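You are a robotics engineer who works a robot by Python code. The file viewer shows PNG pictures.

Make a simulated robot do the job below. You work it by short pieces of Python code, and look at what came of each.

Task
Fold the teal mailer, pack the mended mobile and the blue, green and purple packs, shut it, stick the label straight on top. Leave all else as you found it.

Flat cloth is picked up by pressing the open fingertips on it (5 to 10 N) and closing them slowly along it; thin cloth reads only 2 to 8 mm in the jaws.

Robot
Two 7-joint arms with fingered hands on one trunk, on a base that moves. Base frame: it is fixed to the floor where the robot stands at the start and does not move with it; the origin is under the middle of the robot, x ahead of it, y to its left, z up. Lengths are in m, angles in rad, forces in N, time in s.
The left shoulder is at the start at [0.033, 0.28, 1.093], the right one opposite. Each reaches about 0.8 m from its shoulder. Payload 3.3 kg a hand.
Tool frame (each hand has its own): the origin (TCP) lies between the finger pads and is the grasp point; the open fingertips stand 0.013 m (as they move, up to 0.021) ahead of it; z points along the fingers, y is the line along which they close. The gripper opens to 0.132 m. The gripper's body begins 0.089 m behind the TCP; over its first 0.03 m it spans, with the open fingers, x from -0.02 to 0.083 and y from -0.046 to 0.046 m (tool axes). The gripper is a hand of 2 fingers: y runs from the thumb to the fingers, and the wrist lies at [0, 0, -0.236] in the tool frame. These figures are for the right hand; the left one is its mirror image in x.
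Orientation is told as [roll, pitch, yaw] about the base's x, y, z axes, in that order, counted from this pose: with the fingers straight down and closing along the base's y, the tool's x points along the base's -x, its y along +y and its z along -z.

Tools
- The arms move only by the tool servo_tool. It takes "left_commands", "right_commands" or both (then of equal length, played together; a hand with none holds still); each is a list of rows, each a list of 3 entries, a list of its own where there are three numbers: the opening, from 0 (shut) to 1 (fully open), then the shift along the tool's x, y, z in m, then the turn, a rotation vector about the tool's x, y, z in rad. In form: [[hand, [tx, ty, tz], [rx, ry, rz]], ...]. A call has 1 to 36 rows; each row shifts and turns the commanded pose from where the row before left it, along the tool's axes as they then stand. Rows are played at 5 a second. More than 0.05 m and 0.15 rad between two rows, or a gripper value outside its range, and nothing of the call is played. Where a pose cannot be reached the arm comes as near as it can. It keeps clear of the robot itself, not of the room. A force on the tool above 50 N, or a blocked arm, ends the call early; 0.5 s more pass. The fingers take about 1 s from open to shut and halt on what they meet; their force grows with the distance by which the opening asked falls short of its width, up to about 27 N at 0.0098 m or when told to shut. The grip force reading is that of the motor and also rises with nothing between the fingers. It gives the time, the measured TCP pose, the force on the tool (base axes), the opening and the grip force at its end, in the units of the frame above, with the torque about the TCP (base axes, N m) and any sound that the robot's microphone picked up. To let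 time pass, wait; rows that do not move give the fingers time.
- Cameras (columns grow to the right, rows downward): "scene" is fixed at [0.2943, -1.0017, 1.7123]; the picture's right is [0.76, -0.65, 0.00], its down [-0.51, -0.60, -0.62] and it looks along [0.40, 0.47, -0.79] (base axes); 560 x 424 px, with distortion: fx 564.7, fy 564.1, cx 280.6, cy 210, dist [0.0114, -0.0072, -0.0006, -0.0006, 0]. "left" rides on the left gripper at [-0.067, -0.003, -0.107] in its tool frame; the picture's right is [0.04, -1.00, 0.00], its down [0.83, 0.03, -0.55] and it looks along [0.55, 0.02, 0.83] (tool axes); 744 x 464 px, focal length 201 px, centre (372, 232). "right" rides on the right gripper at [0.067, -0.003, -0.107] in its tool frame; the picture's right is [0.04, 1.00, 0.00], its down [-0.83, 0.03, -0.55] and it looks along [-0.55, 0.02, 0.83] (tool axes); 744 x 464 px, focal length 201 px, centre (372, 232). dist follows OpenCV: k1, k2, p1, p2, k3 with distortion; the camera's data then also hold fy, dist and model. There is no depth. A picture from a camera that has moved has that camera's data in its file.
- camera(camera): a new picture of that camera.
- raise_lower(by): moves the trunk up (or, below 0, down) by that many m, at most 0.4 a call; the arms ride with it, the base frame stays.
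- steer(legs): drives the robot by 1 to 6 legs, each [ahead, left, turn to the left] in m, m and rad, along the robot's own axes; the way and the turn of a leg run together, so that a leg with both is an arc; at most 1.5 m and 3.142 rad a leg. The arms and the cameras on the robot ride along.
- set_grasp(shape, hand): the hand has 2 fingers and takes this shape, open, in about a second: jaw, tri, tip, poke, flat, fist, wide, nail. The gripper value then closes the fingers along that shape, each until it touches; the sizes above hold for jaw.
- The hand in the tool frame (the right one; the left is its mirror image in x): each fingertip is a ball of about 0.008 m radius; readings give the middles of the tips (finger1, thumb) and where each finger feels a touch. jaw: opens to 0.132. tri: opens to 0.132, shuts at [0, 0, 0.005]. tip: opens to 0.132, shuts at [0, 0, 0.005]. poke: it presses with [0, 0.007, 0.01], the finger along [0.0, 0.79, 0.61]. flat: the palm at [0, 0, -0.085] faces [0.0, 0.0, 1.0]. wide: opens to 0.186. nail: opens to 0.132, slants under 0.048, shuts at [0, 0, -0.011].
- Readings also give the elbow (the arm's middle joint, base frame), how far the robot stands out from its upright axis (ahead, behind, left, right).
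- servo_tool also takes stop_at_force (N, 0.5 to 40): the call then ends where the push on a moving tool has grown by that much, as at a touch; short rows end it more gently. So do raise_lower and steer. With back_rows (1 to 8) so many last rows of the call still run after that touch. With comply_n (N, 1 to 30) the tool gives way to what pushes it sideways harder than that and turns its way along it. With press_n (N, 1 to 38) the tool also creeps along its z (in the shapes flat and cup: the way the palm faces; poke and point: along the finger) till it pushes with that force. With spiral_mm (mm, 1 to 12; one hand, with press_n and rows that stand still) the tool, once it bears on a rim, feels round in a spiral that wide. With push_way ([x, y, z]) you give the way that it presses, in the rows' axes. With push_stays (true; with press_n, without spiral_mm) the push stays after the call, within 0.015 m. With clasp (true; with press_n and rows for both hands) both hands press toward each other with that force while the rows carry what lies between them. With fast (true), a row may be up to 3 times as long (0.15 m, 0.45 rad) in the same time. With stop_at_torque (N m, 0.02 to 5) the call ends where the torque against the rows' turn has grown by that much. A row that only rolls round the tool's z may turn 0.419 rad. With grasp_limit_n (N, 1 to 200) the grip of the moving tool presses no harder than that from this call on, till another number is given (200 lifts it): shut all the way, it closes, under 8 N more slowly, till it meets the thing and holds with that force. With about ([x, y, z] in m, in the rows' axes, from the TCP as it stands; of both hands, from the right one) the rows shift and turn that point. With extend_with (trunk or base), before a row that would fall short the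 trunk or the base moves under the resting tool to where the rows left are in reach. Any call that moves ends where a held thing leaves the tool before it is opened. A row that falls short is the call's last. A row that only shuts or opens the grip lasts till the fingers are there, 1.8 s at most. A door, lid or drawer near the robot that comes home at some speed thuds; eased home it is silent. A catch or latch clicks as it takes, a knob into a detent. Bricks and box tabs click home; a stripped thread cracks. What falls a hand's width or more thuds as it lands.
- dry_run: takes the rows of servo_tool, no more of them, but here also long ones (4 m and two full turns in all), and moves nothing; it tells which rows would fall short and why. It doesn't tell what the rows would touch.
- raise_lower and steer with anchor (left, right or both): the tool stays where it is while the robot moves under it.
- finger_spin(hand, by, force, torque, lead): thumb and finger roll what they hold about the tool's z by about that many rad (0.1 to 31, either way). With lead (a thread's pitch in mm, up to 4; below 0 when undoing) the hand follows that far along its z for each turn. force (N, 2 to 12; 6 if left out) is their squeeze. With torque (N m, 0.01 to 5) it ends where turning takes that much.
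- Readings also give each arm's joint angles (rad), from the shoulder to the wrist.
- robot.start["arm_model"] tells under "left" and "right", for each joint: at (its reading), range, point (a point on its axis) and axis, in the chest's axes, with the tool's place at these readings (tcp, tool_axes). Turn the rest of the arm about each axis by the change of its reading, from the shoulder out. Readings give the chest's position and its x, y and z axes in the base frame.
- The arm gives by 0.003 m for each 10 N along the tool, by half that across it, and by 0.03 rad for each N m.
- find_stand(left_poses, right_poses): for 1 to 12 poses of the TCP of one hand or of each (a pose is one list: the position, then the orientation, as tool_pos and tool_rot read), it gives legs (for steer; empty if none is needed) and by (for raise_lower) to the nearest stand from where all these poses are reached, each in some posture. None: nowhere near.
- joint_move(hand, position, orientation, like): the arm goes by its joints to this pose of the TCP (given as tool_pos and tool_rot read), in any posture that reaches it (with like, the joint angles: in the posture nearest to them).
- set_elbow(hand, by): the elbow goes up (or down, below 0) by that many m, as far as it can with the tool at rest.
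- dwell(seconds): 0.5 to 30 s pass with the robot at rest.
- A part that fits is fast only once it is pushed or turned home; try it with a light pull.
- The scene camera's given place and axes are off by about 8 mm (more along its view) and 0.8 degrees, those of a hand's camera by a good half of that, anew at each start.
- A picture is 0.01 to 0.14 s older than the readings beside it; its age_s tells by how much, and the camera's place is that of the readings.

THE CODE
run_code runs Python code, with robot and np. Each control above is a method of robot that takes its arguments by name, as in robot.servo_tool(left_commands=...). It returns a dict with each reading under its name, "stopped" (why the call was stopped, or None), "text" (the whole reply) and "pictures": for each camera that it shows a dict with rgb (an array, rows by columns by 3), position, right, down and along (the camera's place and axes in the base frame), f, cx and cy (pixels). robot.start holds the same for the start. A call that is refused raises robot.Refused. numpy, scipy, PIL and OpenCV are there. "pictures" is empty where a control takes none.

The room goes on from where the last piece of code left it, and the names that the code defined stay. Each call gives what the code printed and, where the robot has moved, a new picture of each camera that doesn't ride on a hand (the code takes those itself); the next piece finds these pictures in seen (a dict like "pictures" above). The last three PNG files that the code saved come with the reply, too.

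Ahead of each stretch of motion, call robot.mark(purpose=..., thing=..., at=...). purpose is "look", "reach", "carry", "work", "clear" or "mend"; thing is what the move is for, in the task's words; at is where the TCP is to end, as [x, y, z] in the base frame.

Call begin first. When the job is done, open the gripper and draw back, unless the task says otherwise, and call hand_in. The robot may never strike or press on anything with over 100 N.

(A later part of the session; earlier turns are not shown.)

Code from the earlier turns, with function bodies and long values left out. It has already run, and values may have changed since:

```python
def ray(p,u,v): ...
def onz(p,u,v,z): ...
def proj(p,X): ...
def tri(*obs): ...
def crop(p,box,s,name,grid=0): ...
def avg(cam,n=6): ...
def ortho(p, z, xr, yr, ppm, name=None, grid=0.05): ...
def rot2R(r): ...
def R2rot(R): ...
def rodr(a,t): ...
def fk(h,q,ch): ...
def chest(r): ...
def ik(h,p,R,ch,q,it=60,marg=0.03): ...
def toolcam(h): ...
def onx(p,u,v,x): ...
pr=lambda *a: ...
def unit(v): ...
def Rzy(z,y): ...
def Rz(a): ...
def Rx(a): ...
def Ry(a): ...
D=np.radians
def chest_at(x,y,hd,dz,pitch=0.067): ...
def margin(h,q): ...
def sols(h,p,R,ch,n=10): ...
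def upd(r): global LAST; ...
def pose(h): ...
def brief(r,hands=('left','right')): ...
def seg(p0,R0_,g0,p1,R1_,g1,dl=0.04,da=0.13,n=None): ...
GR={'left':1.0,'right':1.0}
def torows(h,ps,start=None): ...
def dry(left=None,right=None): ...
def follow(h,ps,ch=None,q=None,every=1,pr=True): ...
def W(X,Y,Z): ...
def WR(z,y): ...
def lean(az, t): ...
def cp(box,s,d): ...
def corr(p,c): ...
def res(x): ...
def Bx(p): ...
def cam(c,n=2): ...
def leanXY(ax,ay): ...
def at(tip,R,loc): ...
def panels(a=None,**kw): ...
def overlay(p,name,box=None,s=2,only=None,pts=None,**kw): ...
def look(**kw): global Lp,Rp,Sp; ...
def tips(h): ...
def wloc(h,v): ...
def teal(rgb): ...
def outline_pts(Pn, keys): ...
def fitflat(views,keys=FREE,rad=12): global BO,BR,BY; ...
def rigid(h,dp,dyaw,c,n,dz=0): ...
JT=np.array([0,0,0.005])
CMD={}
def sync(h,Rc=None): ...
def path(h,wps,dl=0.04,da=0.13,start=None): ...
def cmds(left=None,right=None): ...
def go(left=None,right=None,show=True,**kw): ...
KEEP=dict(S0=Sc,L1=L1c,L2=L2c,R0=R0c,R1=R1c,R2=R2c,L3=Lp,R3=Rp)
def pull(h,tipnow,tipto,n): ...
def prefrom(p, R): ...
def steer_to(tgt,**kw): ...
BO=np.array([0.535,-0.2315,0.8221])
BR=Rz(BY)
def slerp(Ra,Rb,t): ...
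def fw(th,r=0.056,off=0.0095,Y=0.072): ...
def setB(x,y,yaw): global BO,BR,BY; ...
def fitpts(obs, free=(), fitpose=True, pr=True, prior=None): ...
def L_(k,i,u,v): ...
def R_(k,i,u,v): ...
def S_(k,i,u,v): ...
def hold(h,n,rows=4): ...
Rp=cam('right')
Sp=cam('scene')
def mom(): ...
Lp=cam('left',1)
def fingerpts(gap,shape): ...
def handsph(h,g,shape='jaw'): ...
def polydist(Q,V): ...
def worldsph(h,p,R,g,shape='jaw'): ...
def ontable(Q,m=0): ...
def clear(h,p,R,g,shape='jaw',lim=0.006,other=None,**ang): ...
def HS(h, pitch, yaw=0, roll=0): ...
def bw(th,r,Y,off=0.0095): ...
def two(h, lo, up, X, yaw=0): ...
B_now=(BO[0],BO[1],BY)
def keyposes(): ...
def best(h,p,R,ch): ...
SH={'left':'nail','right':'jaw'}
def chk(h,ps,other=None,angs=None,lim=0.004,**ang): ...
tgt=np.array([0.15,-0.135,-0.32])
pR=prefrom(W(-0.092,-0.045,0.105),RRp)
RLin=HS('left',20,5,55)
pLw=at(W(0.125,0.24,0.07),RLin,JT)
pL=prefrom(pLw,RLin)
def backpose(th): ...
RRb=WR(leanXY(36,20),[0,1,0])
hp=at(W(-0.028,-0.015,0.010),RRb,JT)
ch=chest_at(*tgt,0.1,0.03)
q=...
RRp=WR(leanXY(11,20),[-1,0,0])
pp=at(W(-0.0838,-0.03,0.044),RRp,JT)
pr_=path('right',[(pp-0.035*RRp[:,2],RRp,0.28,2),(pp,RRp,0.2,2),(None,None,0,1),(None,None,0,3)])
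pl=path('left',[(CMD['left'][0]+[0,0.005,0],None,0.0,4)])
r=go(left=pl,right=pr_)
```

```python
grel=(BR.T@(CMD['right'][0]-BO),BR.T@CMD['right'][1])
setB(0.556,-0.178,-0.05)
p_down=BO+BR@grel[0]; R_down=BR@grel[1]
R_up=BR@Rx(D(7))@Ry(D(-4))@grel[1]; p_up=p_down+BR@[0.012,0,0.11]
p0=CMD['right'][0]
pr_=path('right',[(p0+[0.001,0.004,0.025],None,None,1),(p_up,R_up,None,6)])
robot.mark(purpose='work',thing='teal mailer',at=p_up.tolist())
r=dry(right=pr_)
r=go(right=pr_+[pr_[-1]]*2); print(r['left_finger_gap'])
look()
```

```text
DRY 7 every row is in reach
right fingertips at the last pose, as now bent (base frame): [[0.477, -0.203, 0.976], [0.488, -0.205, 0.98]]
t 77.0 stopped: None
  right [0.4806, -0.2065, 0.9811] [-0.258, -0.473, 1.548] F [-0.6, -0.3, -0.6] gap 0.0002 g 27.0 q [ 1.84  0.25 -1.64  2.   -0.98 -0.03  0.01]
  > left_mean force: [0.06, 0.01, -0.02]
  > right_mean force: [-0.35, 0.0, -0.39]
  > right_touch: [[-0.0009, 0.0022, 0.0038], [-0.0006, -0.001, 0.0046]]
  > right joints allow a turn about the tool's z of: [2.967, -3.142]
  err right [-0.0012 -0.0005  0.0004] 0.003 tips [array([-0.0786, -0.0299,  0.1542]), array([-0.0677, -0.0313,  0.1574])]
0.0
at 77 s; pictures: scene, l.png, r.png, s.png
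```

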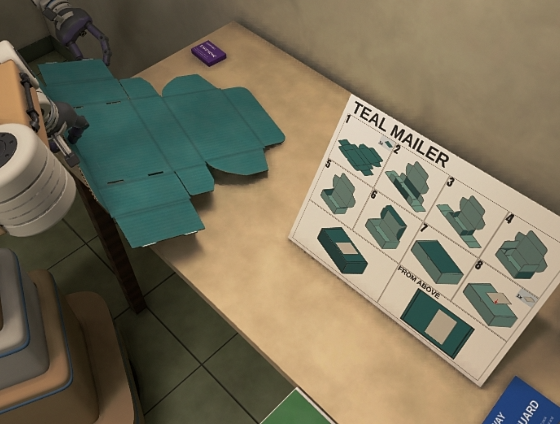

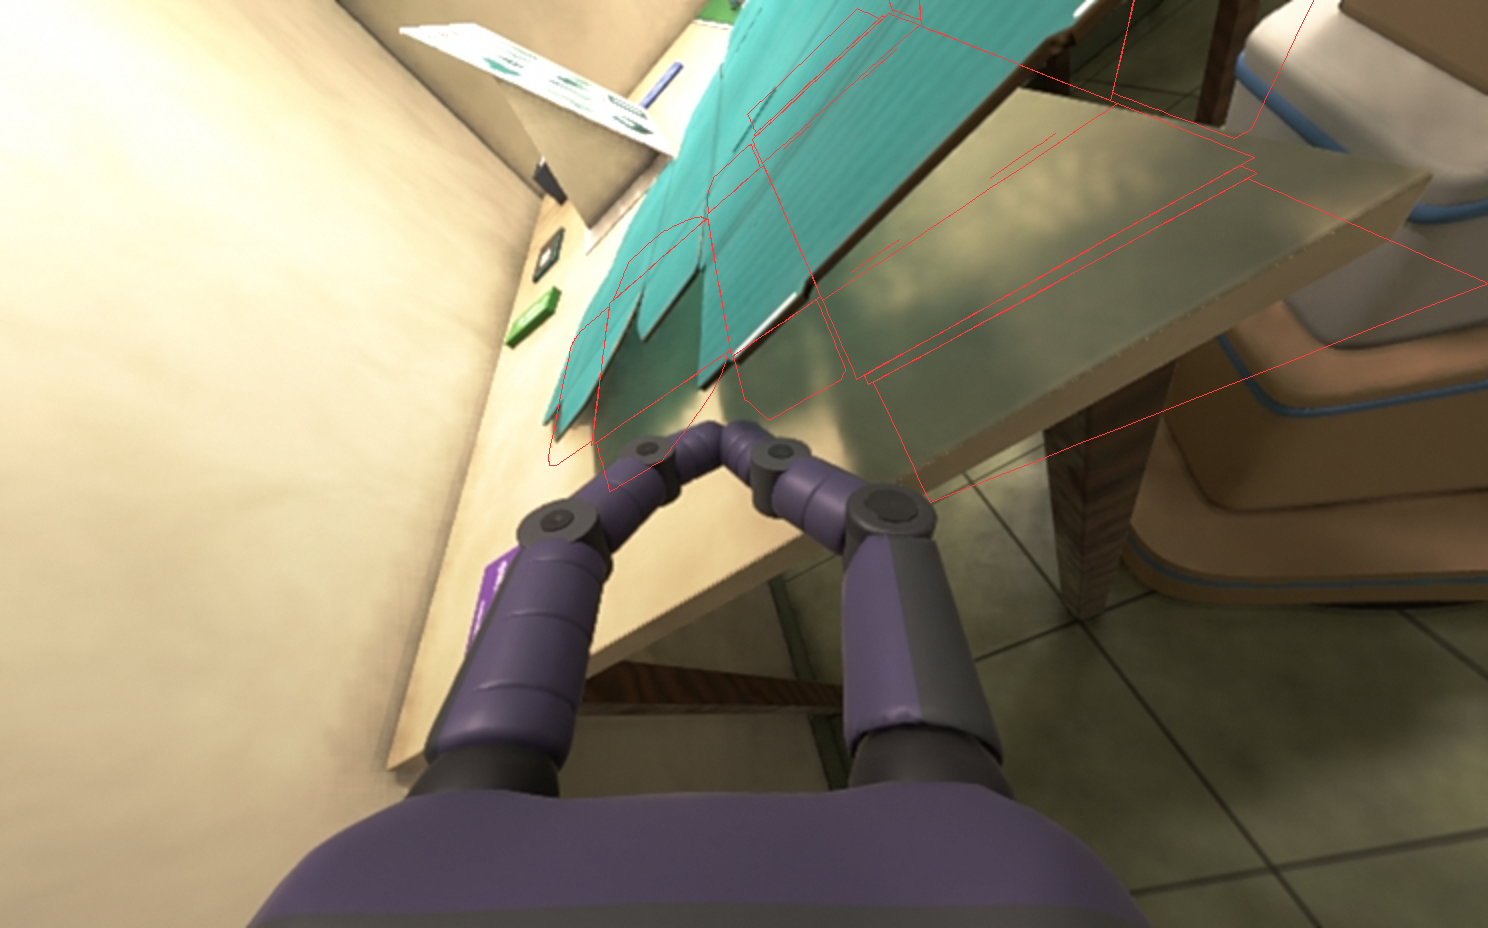

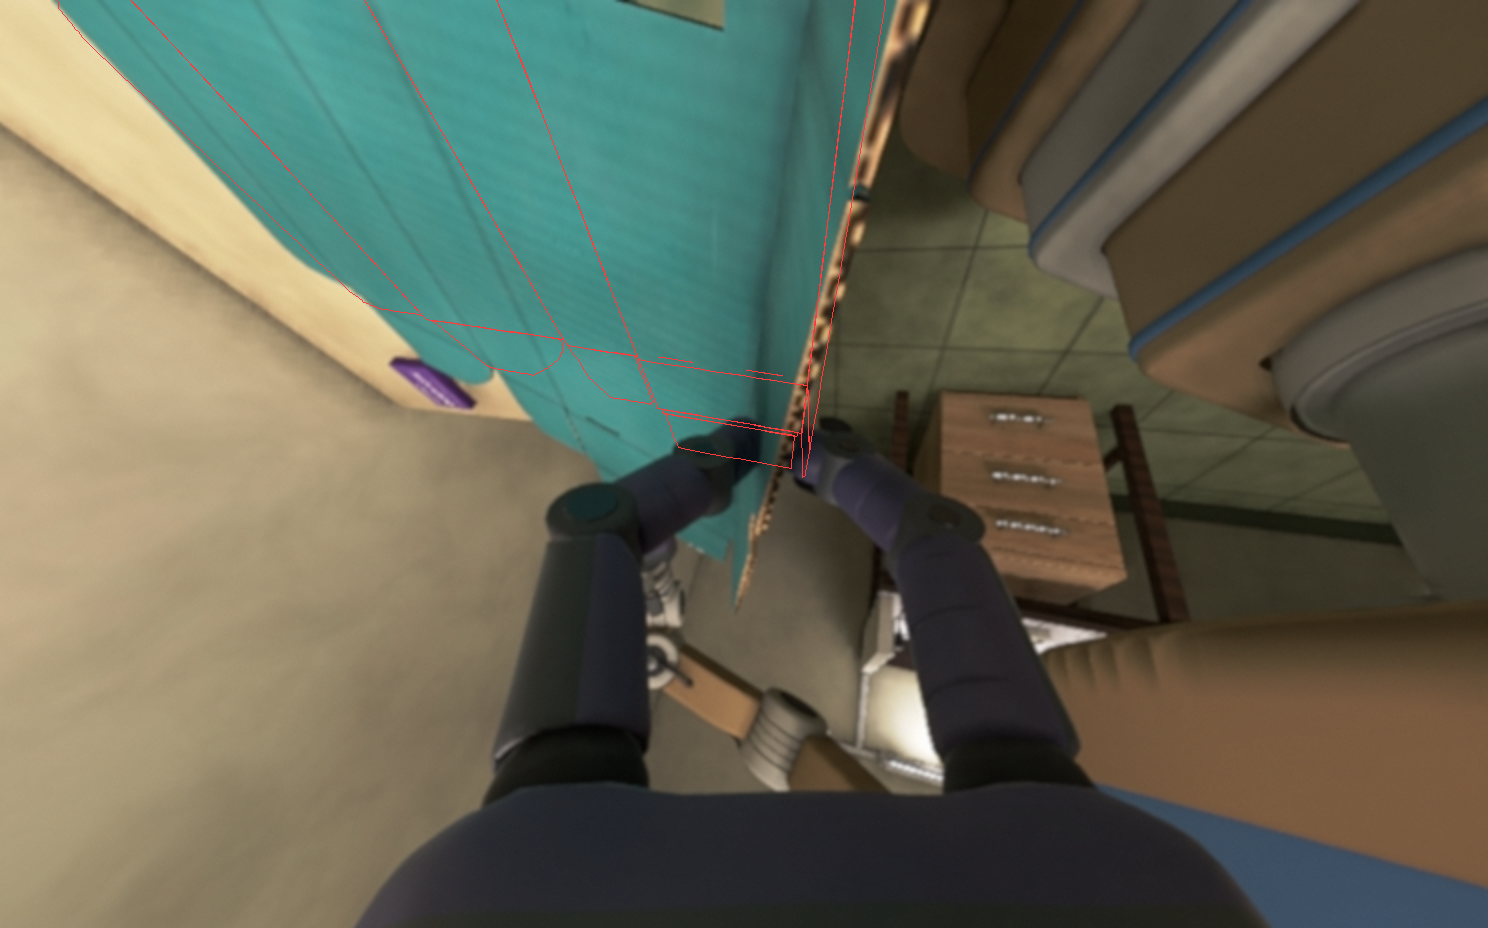

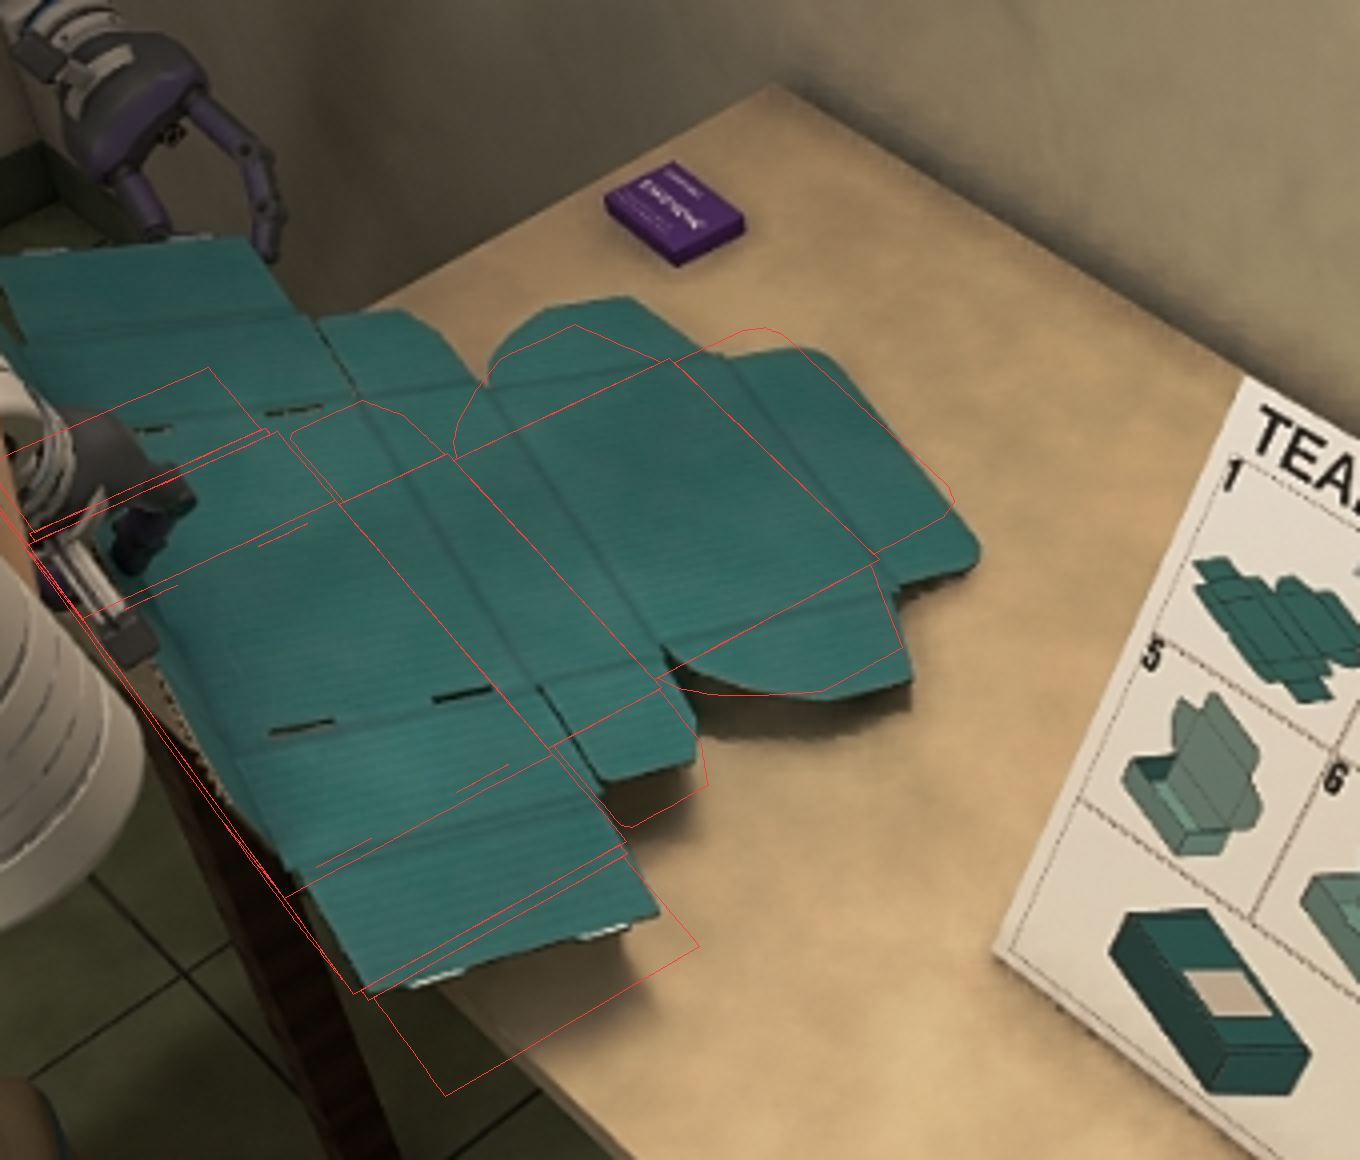

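```python
def T2(*o): 
    X,e=tri(*[(a[0],a[3],a[4]) for a in o]); return X.round(4),Bx(X).round(4),e
print('iLb',T2(L_(0,0,699,386),S_(0,0,246,237)))
print('ebL1',T2(L_(0,0,641,339),S_(0,0,402,309)))
print('dLf',T2(L_(0,0,557,438),S_(0,0,630,295)))
print('sLB',T2(L_(0,0,754,121),S_(0,0,294,410),R_(0,0,603,427)))
print('tuck R on table',Bx(onz(Sp,40+975/4,535/4,0.822)),'tuck L',Bx(onz(Sp,40+826/4,355/4,0.83)))
```

```text
iLb (array([0.6746, 0.0574, 0.9102]), array([0.1067, 0.241 , 0.0881]), [0.0001, 0.0001])
ebL1 (array([ 0.7175, -0.03  ,  0.8917]), array([0.1539, 0.1559, 0.0696]), [0.0002, 0.0002])
dLf (array([ 0.8407, -0.0661,  0.8587]), array([0.2787, 0.126 , 0.0366]), [0.001, 0.001])
sLB (array([ 0.6218, -0.088 ,  0.9104]), array([0.0612, 0.0931, 0.0883]), [0.0001, 0.001, 0.001])
tuck R on table [ 0.3416 -0.1235 -0.0001] tuck L [0.3582 0.0414 0.0079]
at 77 s; pictures: none, as the robot has not moved
```

```python
def tilted(lift,roll,yaw):
    # rigid stand-in for the lifted blank, placed about the pinch foot
    global BO,BR
    R=Rz(yaw)@Rx(roll)@Ry(np.arcsin(lift/0.43)*1.05); foot=np.array([0.556,-0.178,0.8221])+Rz(-0.05)@[-0.075+lift*0.11,-0.03,lift]
    BR=R; BO=foot-R@[-0.075,-0.03,0]
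setB(0.556,-0.178,-0.05)
RLin=HS('left',20,3,65)
pl=path('left',[(at(W(0.145,0.27,0.04),RLin,JT),RLin,0,3),(at(W(0.145,0.19,0.022),RLin,JT),RLin,0,3),(at(W(0.138,0.097,0.02),RLin,JT),RLin,0,4)])
R_mid=BR@Rz(0.10)@Rx(D(4))@Ry(D(-4))@grel[1]
pr_=path('right',[(p_up,Rz(0.11)@R_up,0,3),(p_down+BR@[0.008,0,0.085],R_mid,0,7)])
for i,(p,R,g) in enumerate(pl):
    t=np.clip((i-2)/7,0,1); tilted(0.11-0.025*t,D(4-2*t),-0.15+0.09*min(1,(i+1)/3)); print(i,clear('left',p,R,0,lim=0.012))
for lf in (0.06,0.04,0.03): tilted(lf,0,-0.05); print(lf,clear('left',*pl[-1],lim=0.012))
setB(0.556,-0.178,-0.05); dry(left=pl,right=pr_)
```

```text
0 
1 
2 
3 
4 
5 table:Tmid12
6 table:Tmid11
7 ebL:Fmid11 table:Tmid11
8 ebL:Fmid6 dL:Fmid1 table:Tmid10
9 b:Fmid1 ebL:palm-1 lid:Fmid2 dL:Fmid-11 oL:palm12 iL:palm10 table:Tmid10
0.06 b:Fdist-7 ebL:Tprox-12 lid:Fdist-8 dL:Fdist-8 oL:Tprox11 table:Tmid10
0.04 b:Ttip-7 ebL:Tprox-12 lid:Ftip-4 dL:Fdist-1 oL:Tprox10 table:Tmid10
0.03 b:Tdist-7 ebL:Tmid-10 lid:Ftip-0 dL:Fdist3 oL:Tmid10 table:Tmid10
DRY 10 every row is in reach
left fingertips at the last pose, as now bent (base frame): [[0.704, -0.089, 0.844], [0.695, -0.086, 0.84]]
right fingertips at the last pose, as now bent (base frame): [[0.472, -0.204, 0.951], [0.484, -0.204, 0.955]]
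at 77 s; pictures: scene
```

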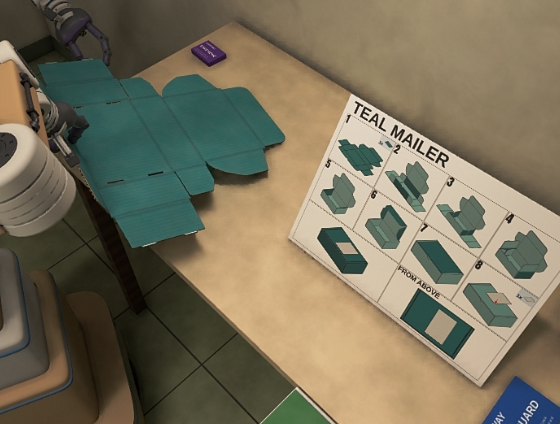

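```python
pl=path('left',[(at(W(0.145,0.27,0.04),RLin,JT),RLin,0,3),(at(W(0.145,0.19,0.02),RLin,JT),RLin,0,3),(at(W(0.138,0.097,0.016),RLin,JT),RLin,0,4)])
pr_=path('right',[(p_up,Rz(0.11)@R_up,0,3),(p_down+BR@[0.010,0,0.10],BR@Rz(0.11)@Rx(D(5))@Ry(D(-4))@grel[1],0,7)])
robot.mark(purpose='reach',thing='teal mailer',at=pl[-1][0].tolist())
r=go(left=pl,right=pr_)
look(only=['base','b','lid'])
```

```text
t 79.6 stopped: None
  left [0.6994, -0.0841, 0.8395] [0.865, -1.022, -2.508] F [-0.2, -0.2, -0.2] gap 0.0 g 26.4 q [ 0.96  0.55 -0.85  0.56 -1.21  0.68  1.16]
  right [0.4799, -0.2039, 0.9699] [-0.261, -0.439, 1.658] F [-0.6, -0.6, -1.7] gap 0.0002 g 27.4 q [ 1.83  0.23 -1.66  1.96 -0.97  0.02 -0.12]
  > right_touch: [[0.0, 0.0015, 0.0041], [-0.0003, -0.0002, 0.0043]]
  > left joints allow a turn about the tool's z of: [6.283, -1.92]
  > right joints allow a turn about the tool's z of: [3.142, -2.967]
  err left [ 0.0007 -0.0008 -0.0003] 0.005 tips [array([0.1433, 0.0956, 0.0175]), array([0.1341, 0.0982, 0.014 ])]
  err right [ 0.0001  0.002  -0.0008] 0.005 tips [array([-0.0796, -0.028 ,  0.1429]), array([-0.0687, -0.0281,  0.1462])]
at 80 s; pictures: scene, l.png, r.png, s.png
```

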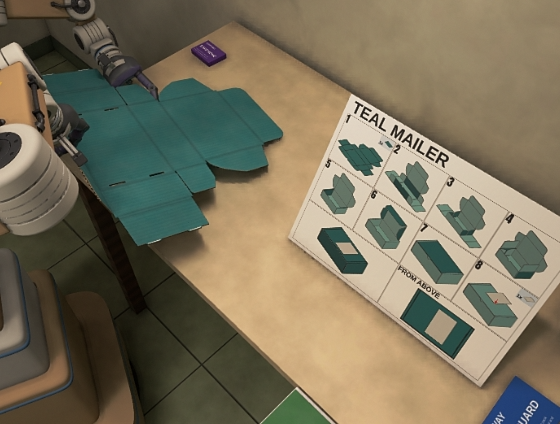

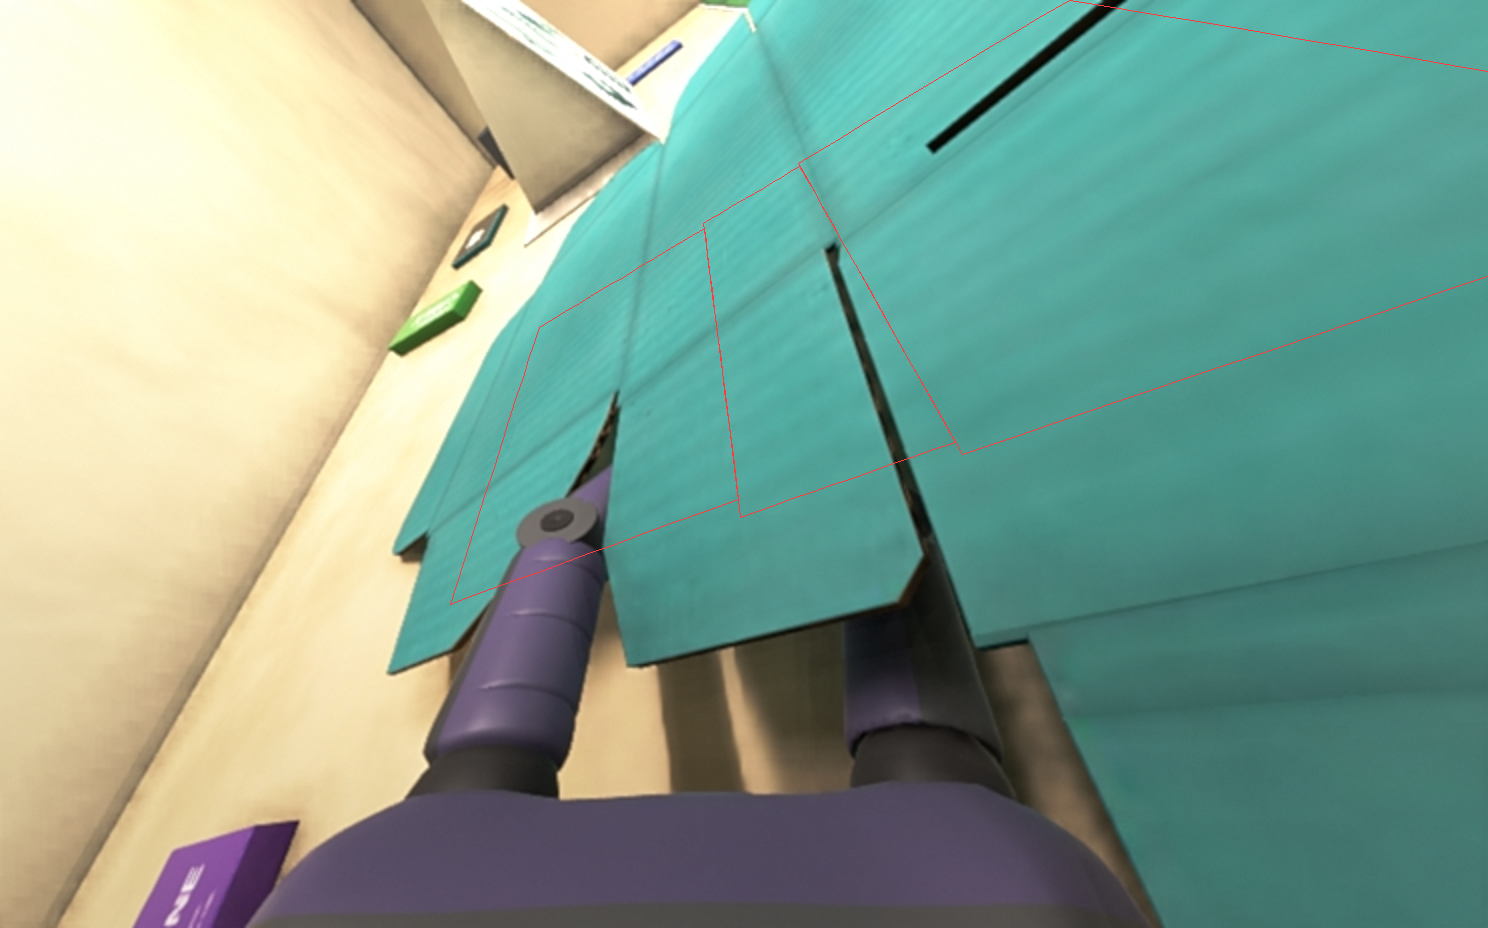

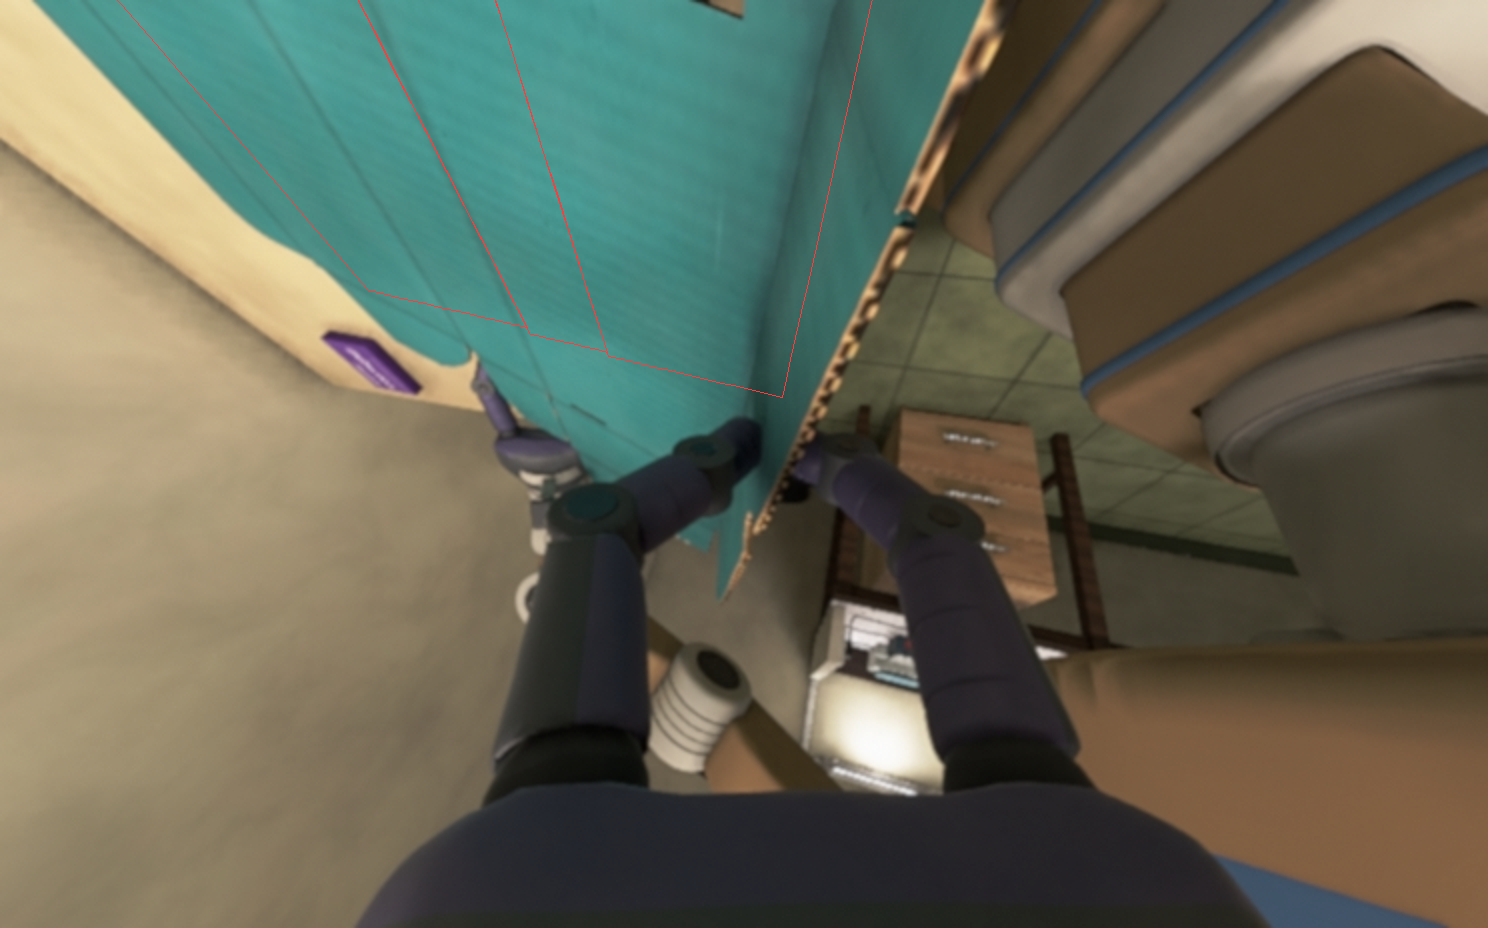

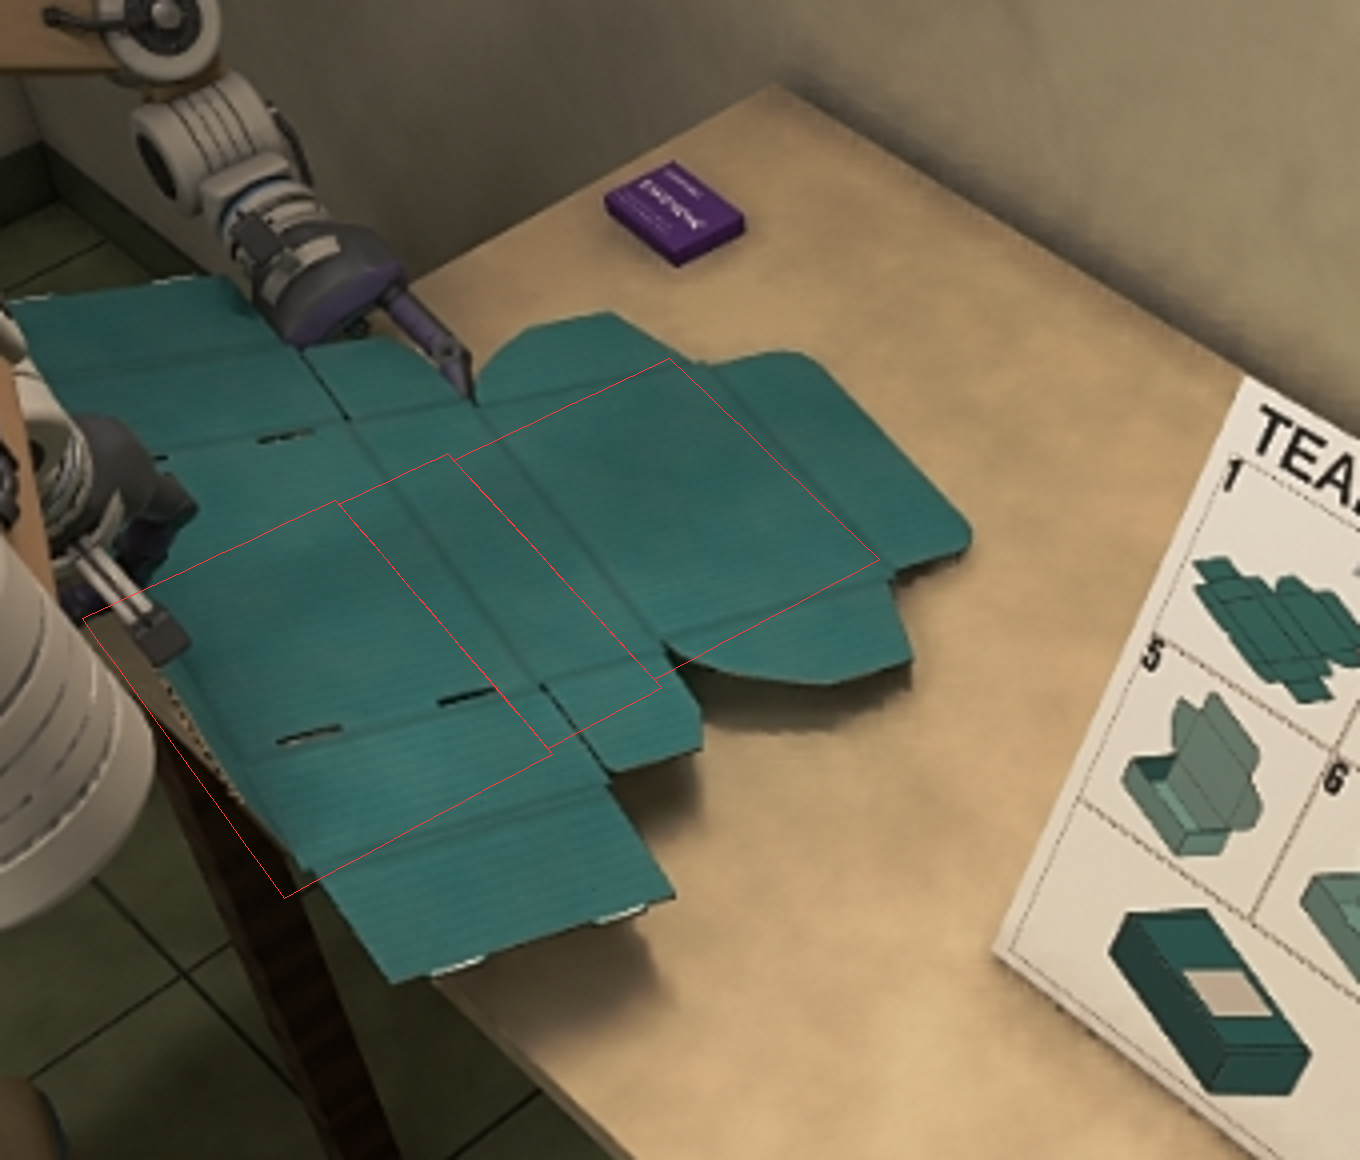

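```python
print('notch',T2(L_(0,0,618,394),S_(0,0,475,403),R_(0,0,474,352)))
print('ebL1',T2(L_(0,0,628,665),S_(0,0,384,336)))
print('sLB',T2(L_(0,0,932,150),S_(0,0,314,433),R_(0,0,570,404)))
print('oLb',T2(L_(0,0,976,640),S_(0,0,303,349)))
print('tuck R',Bx(onz(Sp,40+966/4,522/4,0.822)),'tuck L',Bx(onz(Sp,40+808/4,357/4,0.824)))
RLin=HS('left',18,3,85)
pl=path('left',[(at(W(0.15,0.083,0.0125),RLin,JT),RLin,0,4)]); dry(left=pl); follow('left',pl,every=9)
```

```text
notch (array([ 0.716 , -0.0961,  0.8693]), array([0.1557, 0.0898, 0.0472]), [0.001, 0.0017, 0.0021])
ebL1 (array([ 0.7069, -0.0223,  0.8742]), array([0.143 , 0.1631, 0.0521]), [0.0009, 0.0009])
sLB (array([ 0.6295, -0.0863,  0.8904]), array([0.0688, 0.0953, 0.0683]), [0.0004, 0.0008, 0.0004])
oLb (array([ 0.6608, -0.0125,  0.8821]), array([0.0964, 0.1706, 0.06  ]), [0.0016, 0.0016])
tuck R [ 0.3438 -0.1124 -0.0001] tuck L [0.3527 0.0523 0.0019]
DRY 4 every row is in reach
left fingertips at the last pose, as now bent (base frame): [[0.716, -0.103, 0.835], [0.706, -0.102, 0.834]]
0 [ 1.01  0.51 -0.97  0.47 -1.17  0.77  1.25] e 0.0001 m 0.29 elb [0.51 0.18 1.06]
3 [ 1.07  0.45 -1.2   0.37 -1.02  0.98  1.62] e 0.0001 m 0.33 elb [0.52 0.16 1.06]
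at 80 s; pictures: scene
```

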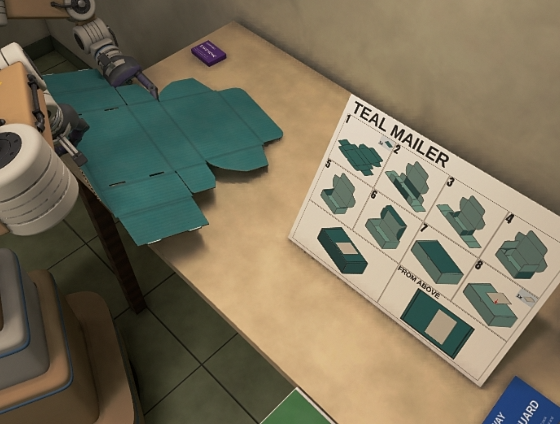

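```python
pl=path('left',[(at(W(0.138,0.099,0.0125),RLin,JT),RLin,0,3),(at(W(0.15,0.083,0.0125),RLin,JT),RLin,0,2)])
pr_=path('right',[(CMD['right'][0]+[0,0,0.006],Rz(0.06)@CMD['right'][1],0,3),(None,None,0,2),(p_down+BR@[0.005,0,0.05],BR@Rz(0.16)@Rx(D(3))@Ry(D(-2))@grel[1],0,4),(p_down+BR@[0.0,0,0.012],BR@Rz(0.10)@grel[1],0,3),(p_down+[0,0,0.001],BR@Rz(0.0)@grel[1],0,3)])
robot.mark(purpose='work',thing='teal mailer',at=p_down.tolist())
r=go(left=pl,right=pr_)
look(only=['base','b','lid','iL','iR'])
```

```text
t 83.7 stopped: None
  left [0.7101, -0.0982, 0.8352] [0.264, -1.249, -1.852] F [0.0, 0.1, -0.6] gap 0.0 g 26.7 q [ 1.06  0.46 -1.21  0.39 -0.99  0.99  1.65]
  right [0.4694, -0.2051, 0.8705] [-0.183, -0.346, 1.526] F [0.4, 0.2, 0.2] gap 0.0002 g 27.5 q [ 1.66  0.09 -1.81  1.87 -0.97 -0.17 -0.06]
  > left_touch: [-, [-0.0102, -0.0321, -0.083]]
  > right_touch: [[0.0, 0.0018, 0.0032], [0.0002, -0.0009, 0.0039]]
  > left joints allow a turn about the tool's z of: [6.283, -1.396]
  > right joints allow a turn about the tool's z of: [3.142, -3.142]
  err left [ 0.0002 -0.0004 -0.0009] 0.007 tips [array([0.155 , 0.0826, 0.0118]), array([0.145 , 0.084 , 0.0114])]
  err right [-0.0004  0.0003 -0.0012] 0.006 tips [array([-0.0895, -0.0293,  0.0427]), array([-0.0791, -0.0306,  0.0463])]
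at 84 s; pictures: scene, l.png, r.png, s.png
```

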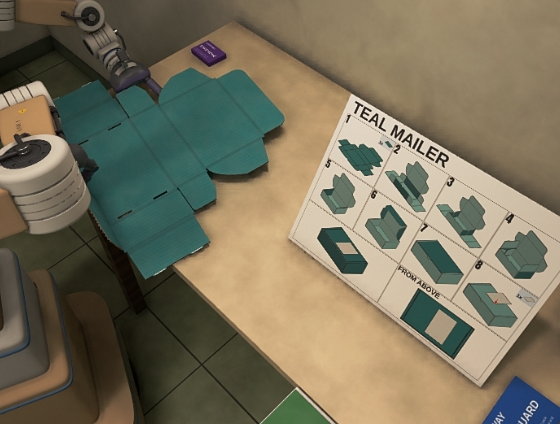

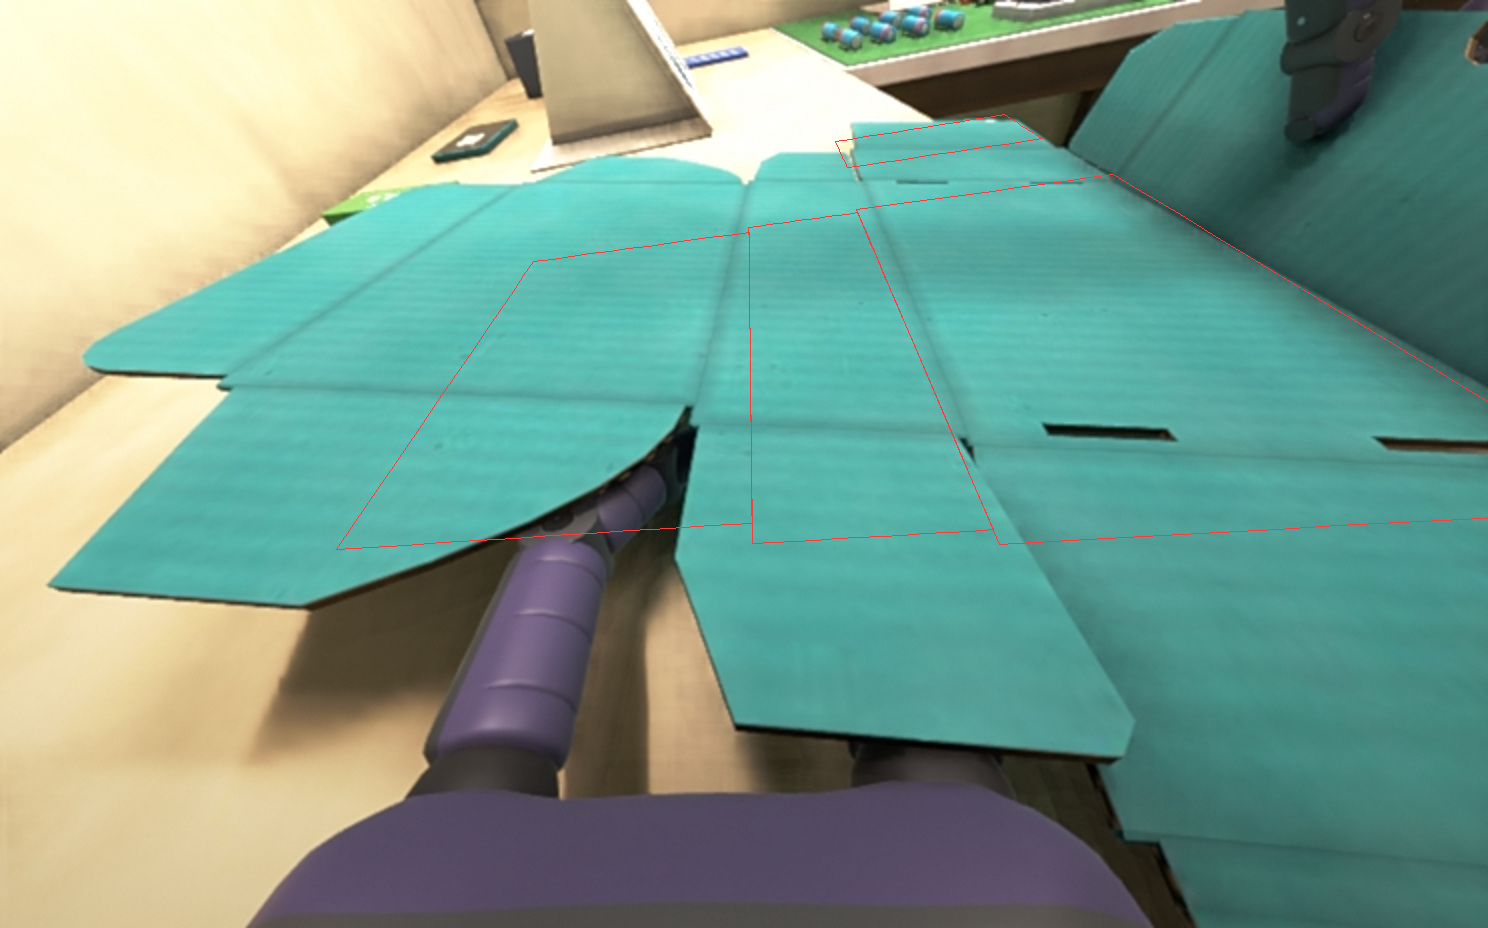

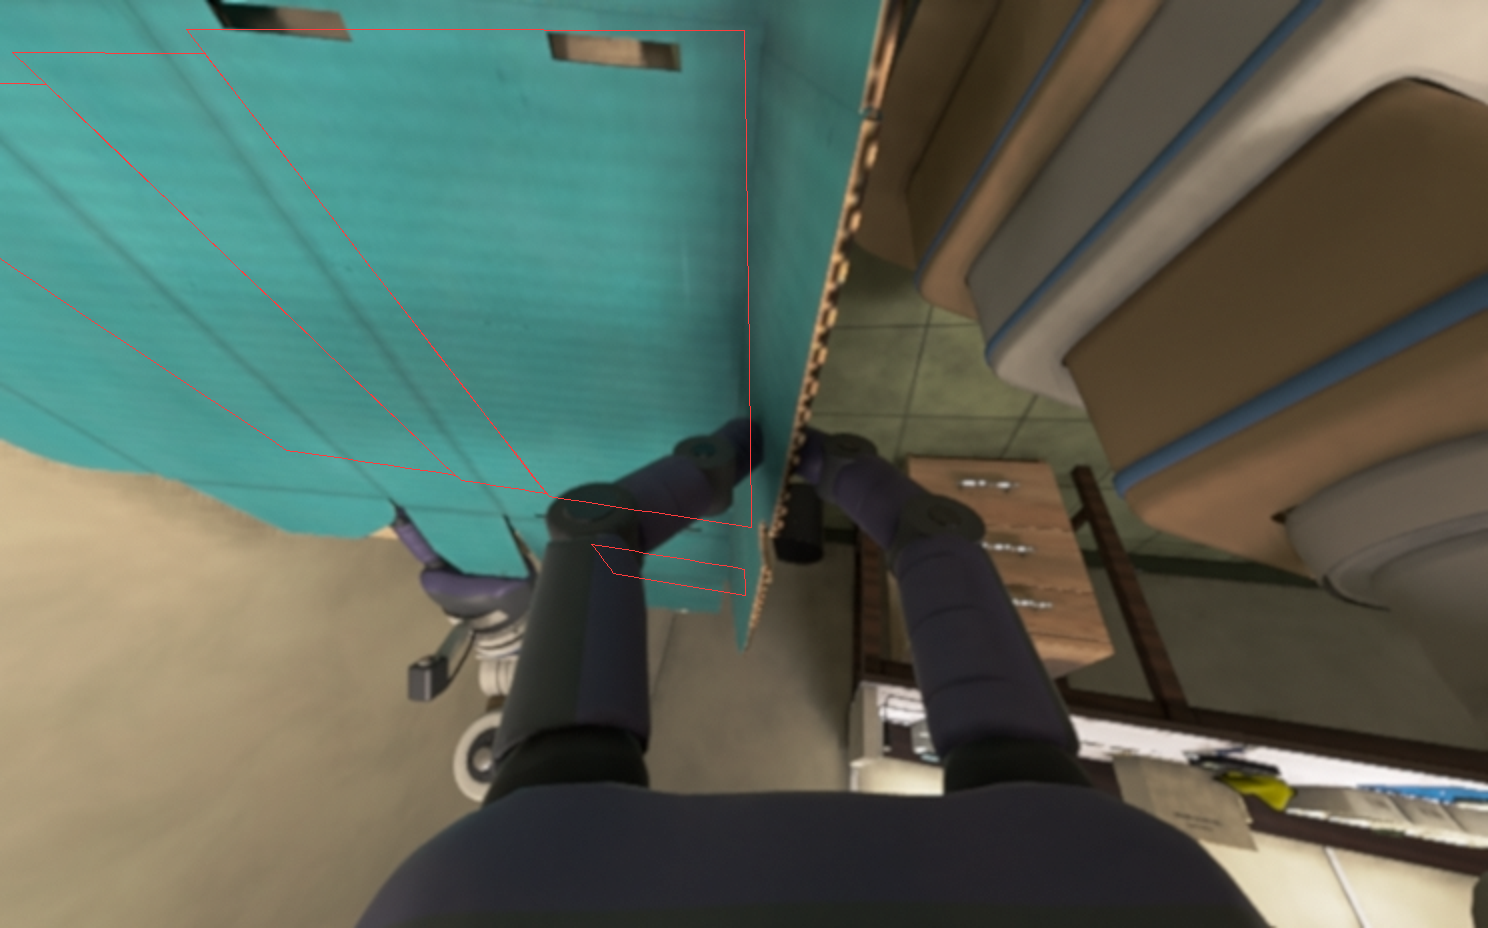

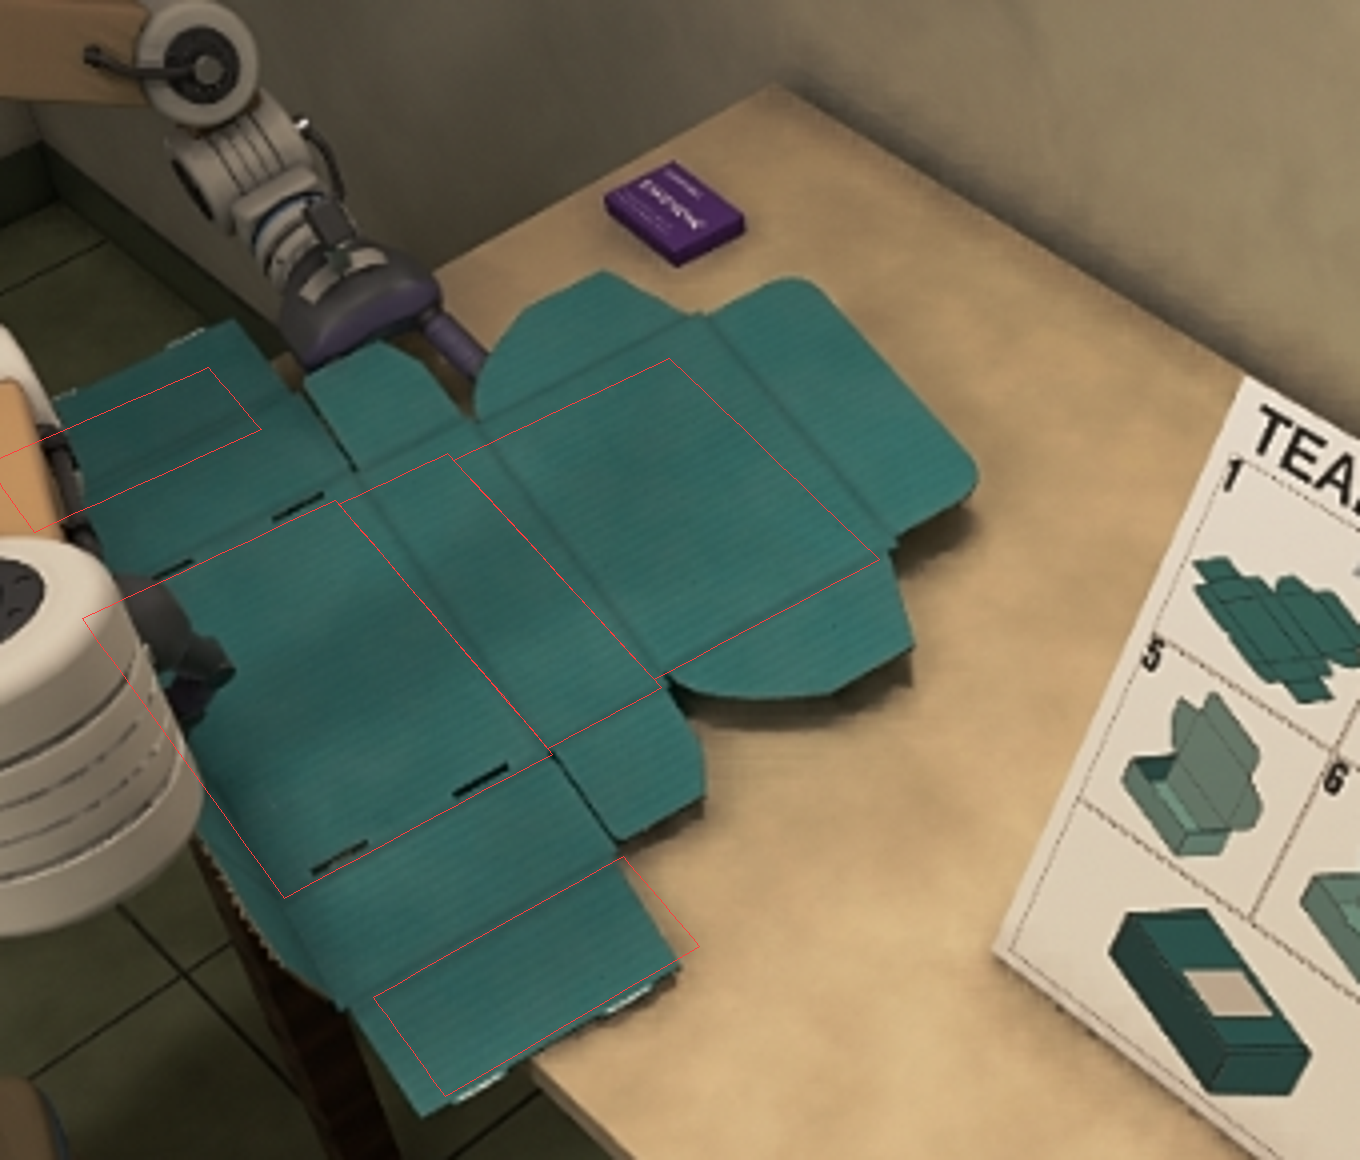

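```python
setB(0.5555,-0.181,-0.085)
RRb=WR(leanXY(35,20),[0,1,0]); p0,R0_=CMD['right']
pr_=path('right',[(None,None,0.16,1),(None,None,0.16,1),(p0-0.045*R0_[:,2],None,0.16,2),(at(W(-0.04,-0.028,0.085),RRb,JT),RRb,0.0),(at(W(-0.024,-0.015,0.024),RRb,JT),RRb,0,3)],da=0.145)
pr_=[(p,R,g if i<4 else 0.0) for i,(p,R,g) in enumerate(pr_)]
chk('right',pr_,f=76); r=dry(right=pr_)
if 'every row' in r['text']:
    robot.mark(purpose='reach',thing='teal mailer',at=pr_[-1][0].tolist())
    r=go(right=pr_)
    look(only=['base','b','lid','iL','iR','f'])
```

```text
DRY 18 every row is in reach
right fingertips at the last pose, as now bent (base frame): [[0.53, -0.188, 0.848], [0.53, -0.2, 0.847]]
t 87.8 stopped: stopped in row 16 (right hand): the held thing left the tool; the commanded pose is now the measured one
  right [0.5047, -0.2097, 0.912] [0.213, -0.621, 0.136] F [0.3, -0.5, 0.1] gap 0.0003 g 13.6 q [ 1.63  0.1  -1.7   2.06 -1.14 -0.62  1.34]
  > left_touch: [-, [-0.0102, -0.0311, -0.0825]]
  > right joints allow a turn about the tool's z of: [1.745, -4.538]
  > stopped in row 16 (right hand): the held thing left the tool; the commanded pose is now the measured one
  err right [-0.0228 -0.0146  0.062 ] 0.188 tips [array([-0.048 , -0.0245,  0.0872]), array([-0.0429, -0.0378,  0.0843])]
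at 88 s; pictures: scene, l.png, r.png, s.png
```

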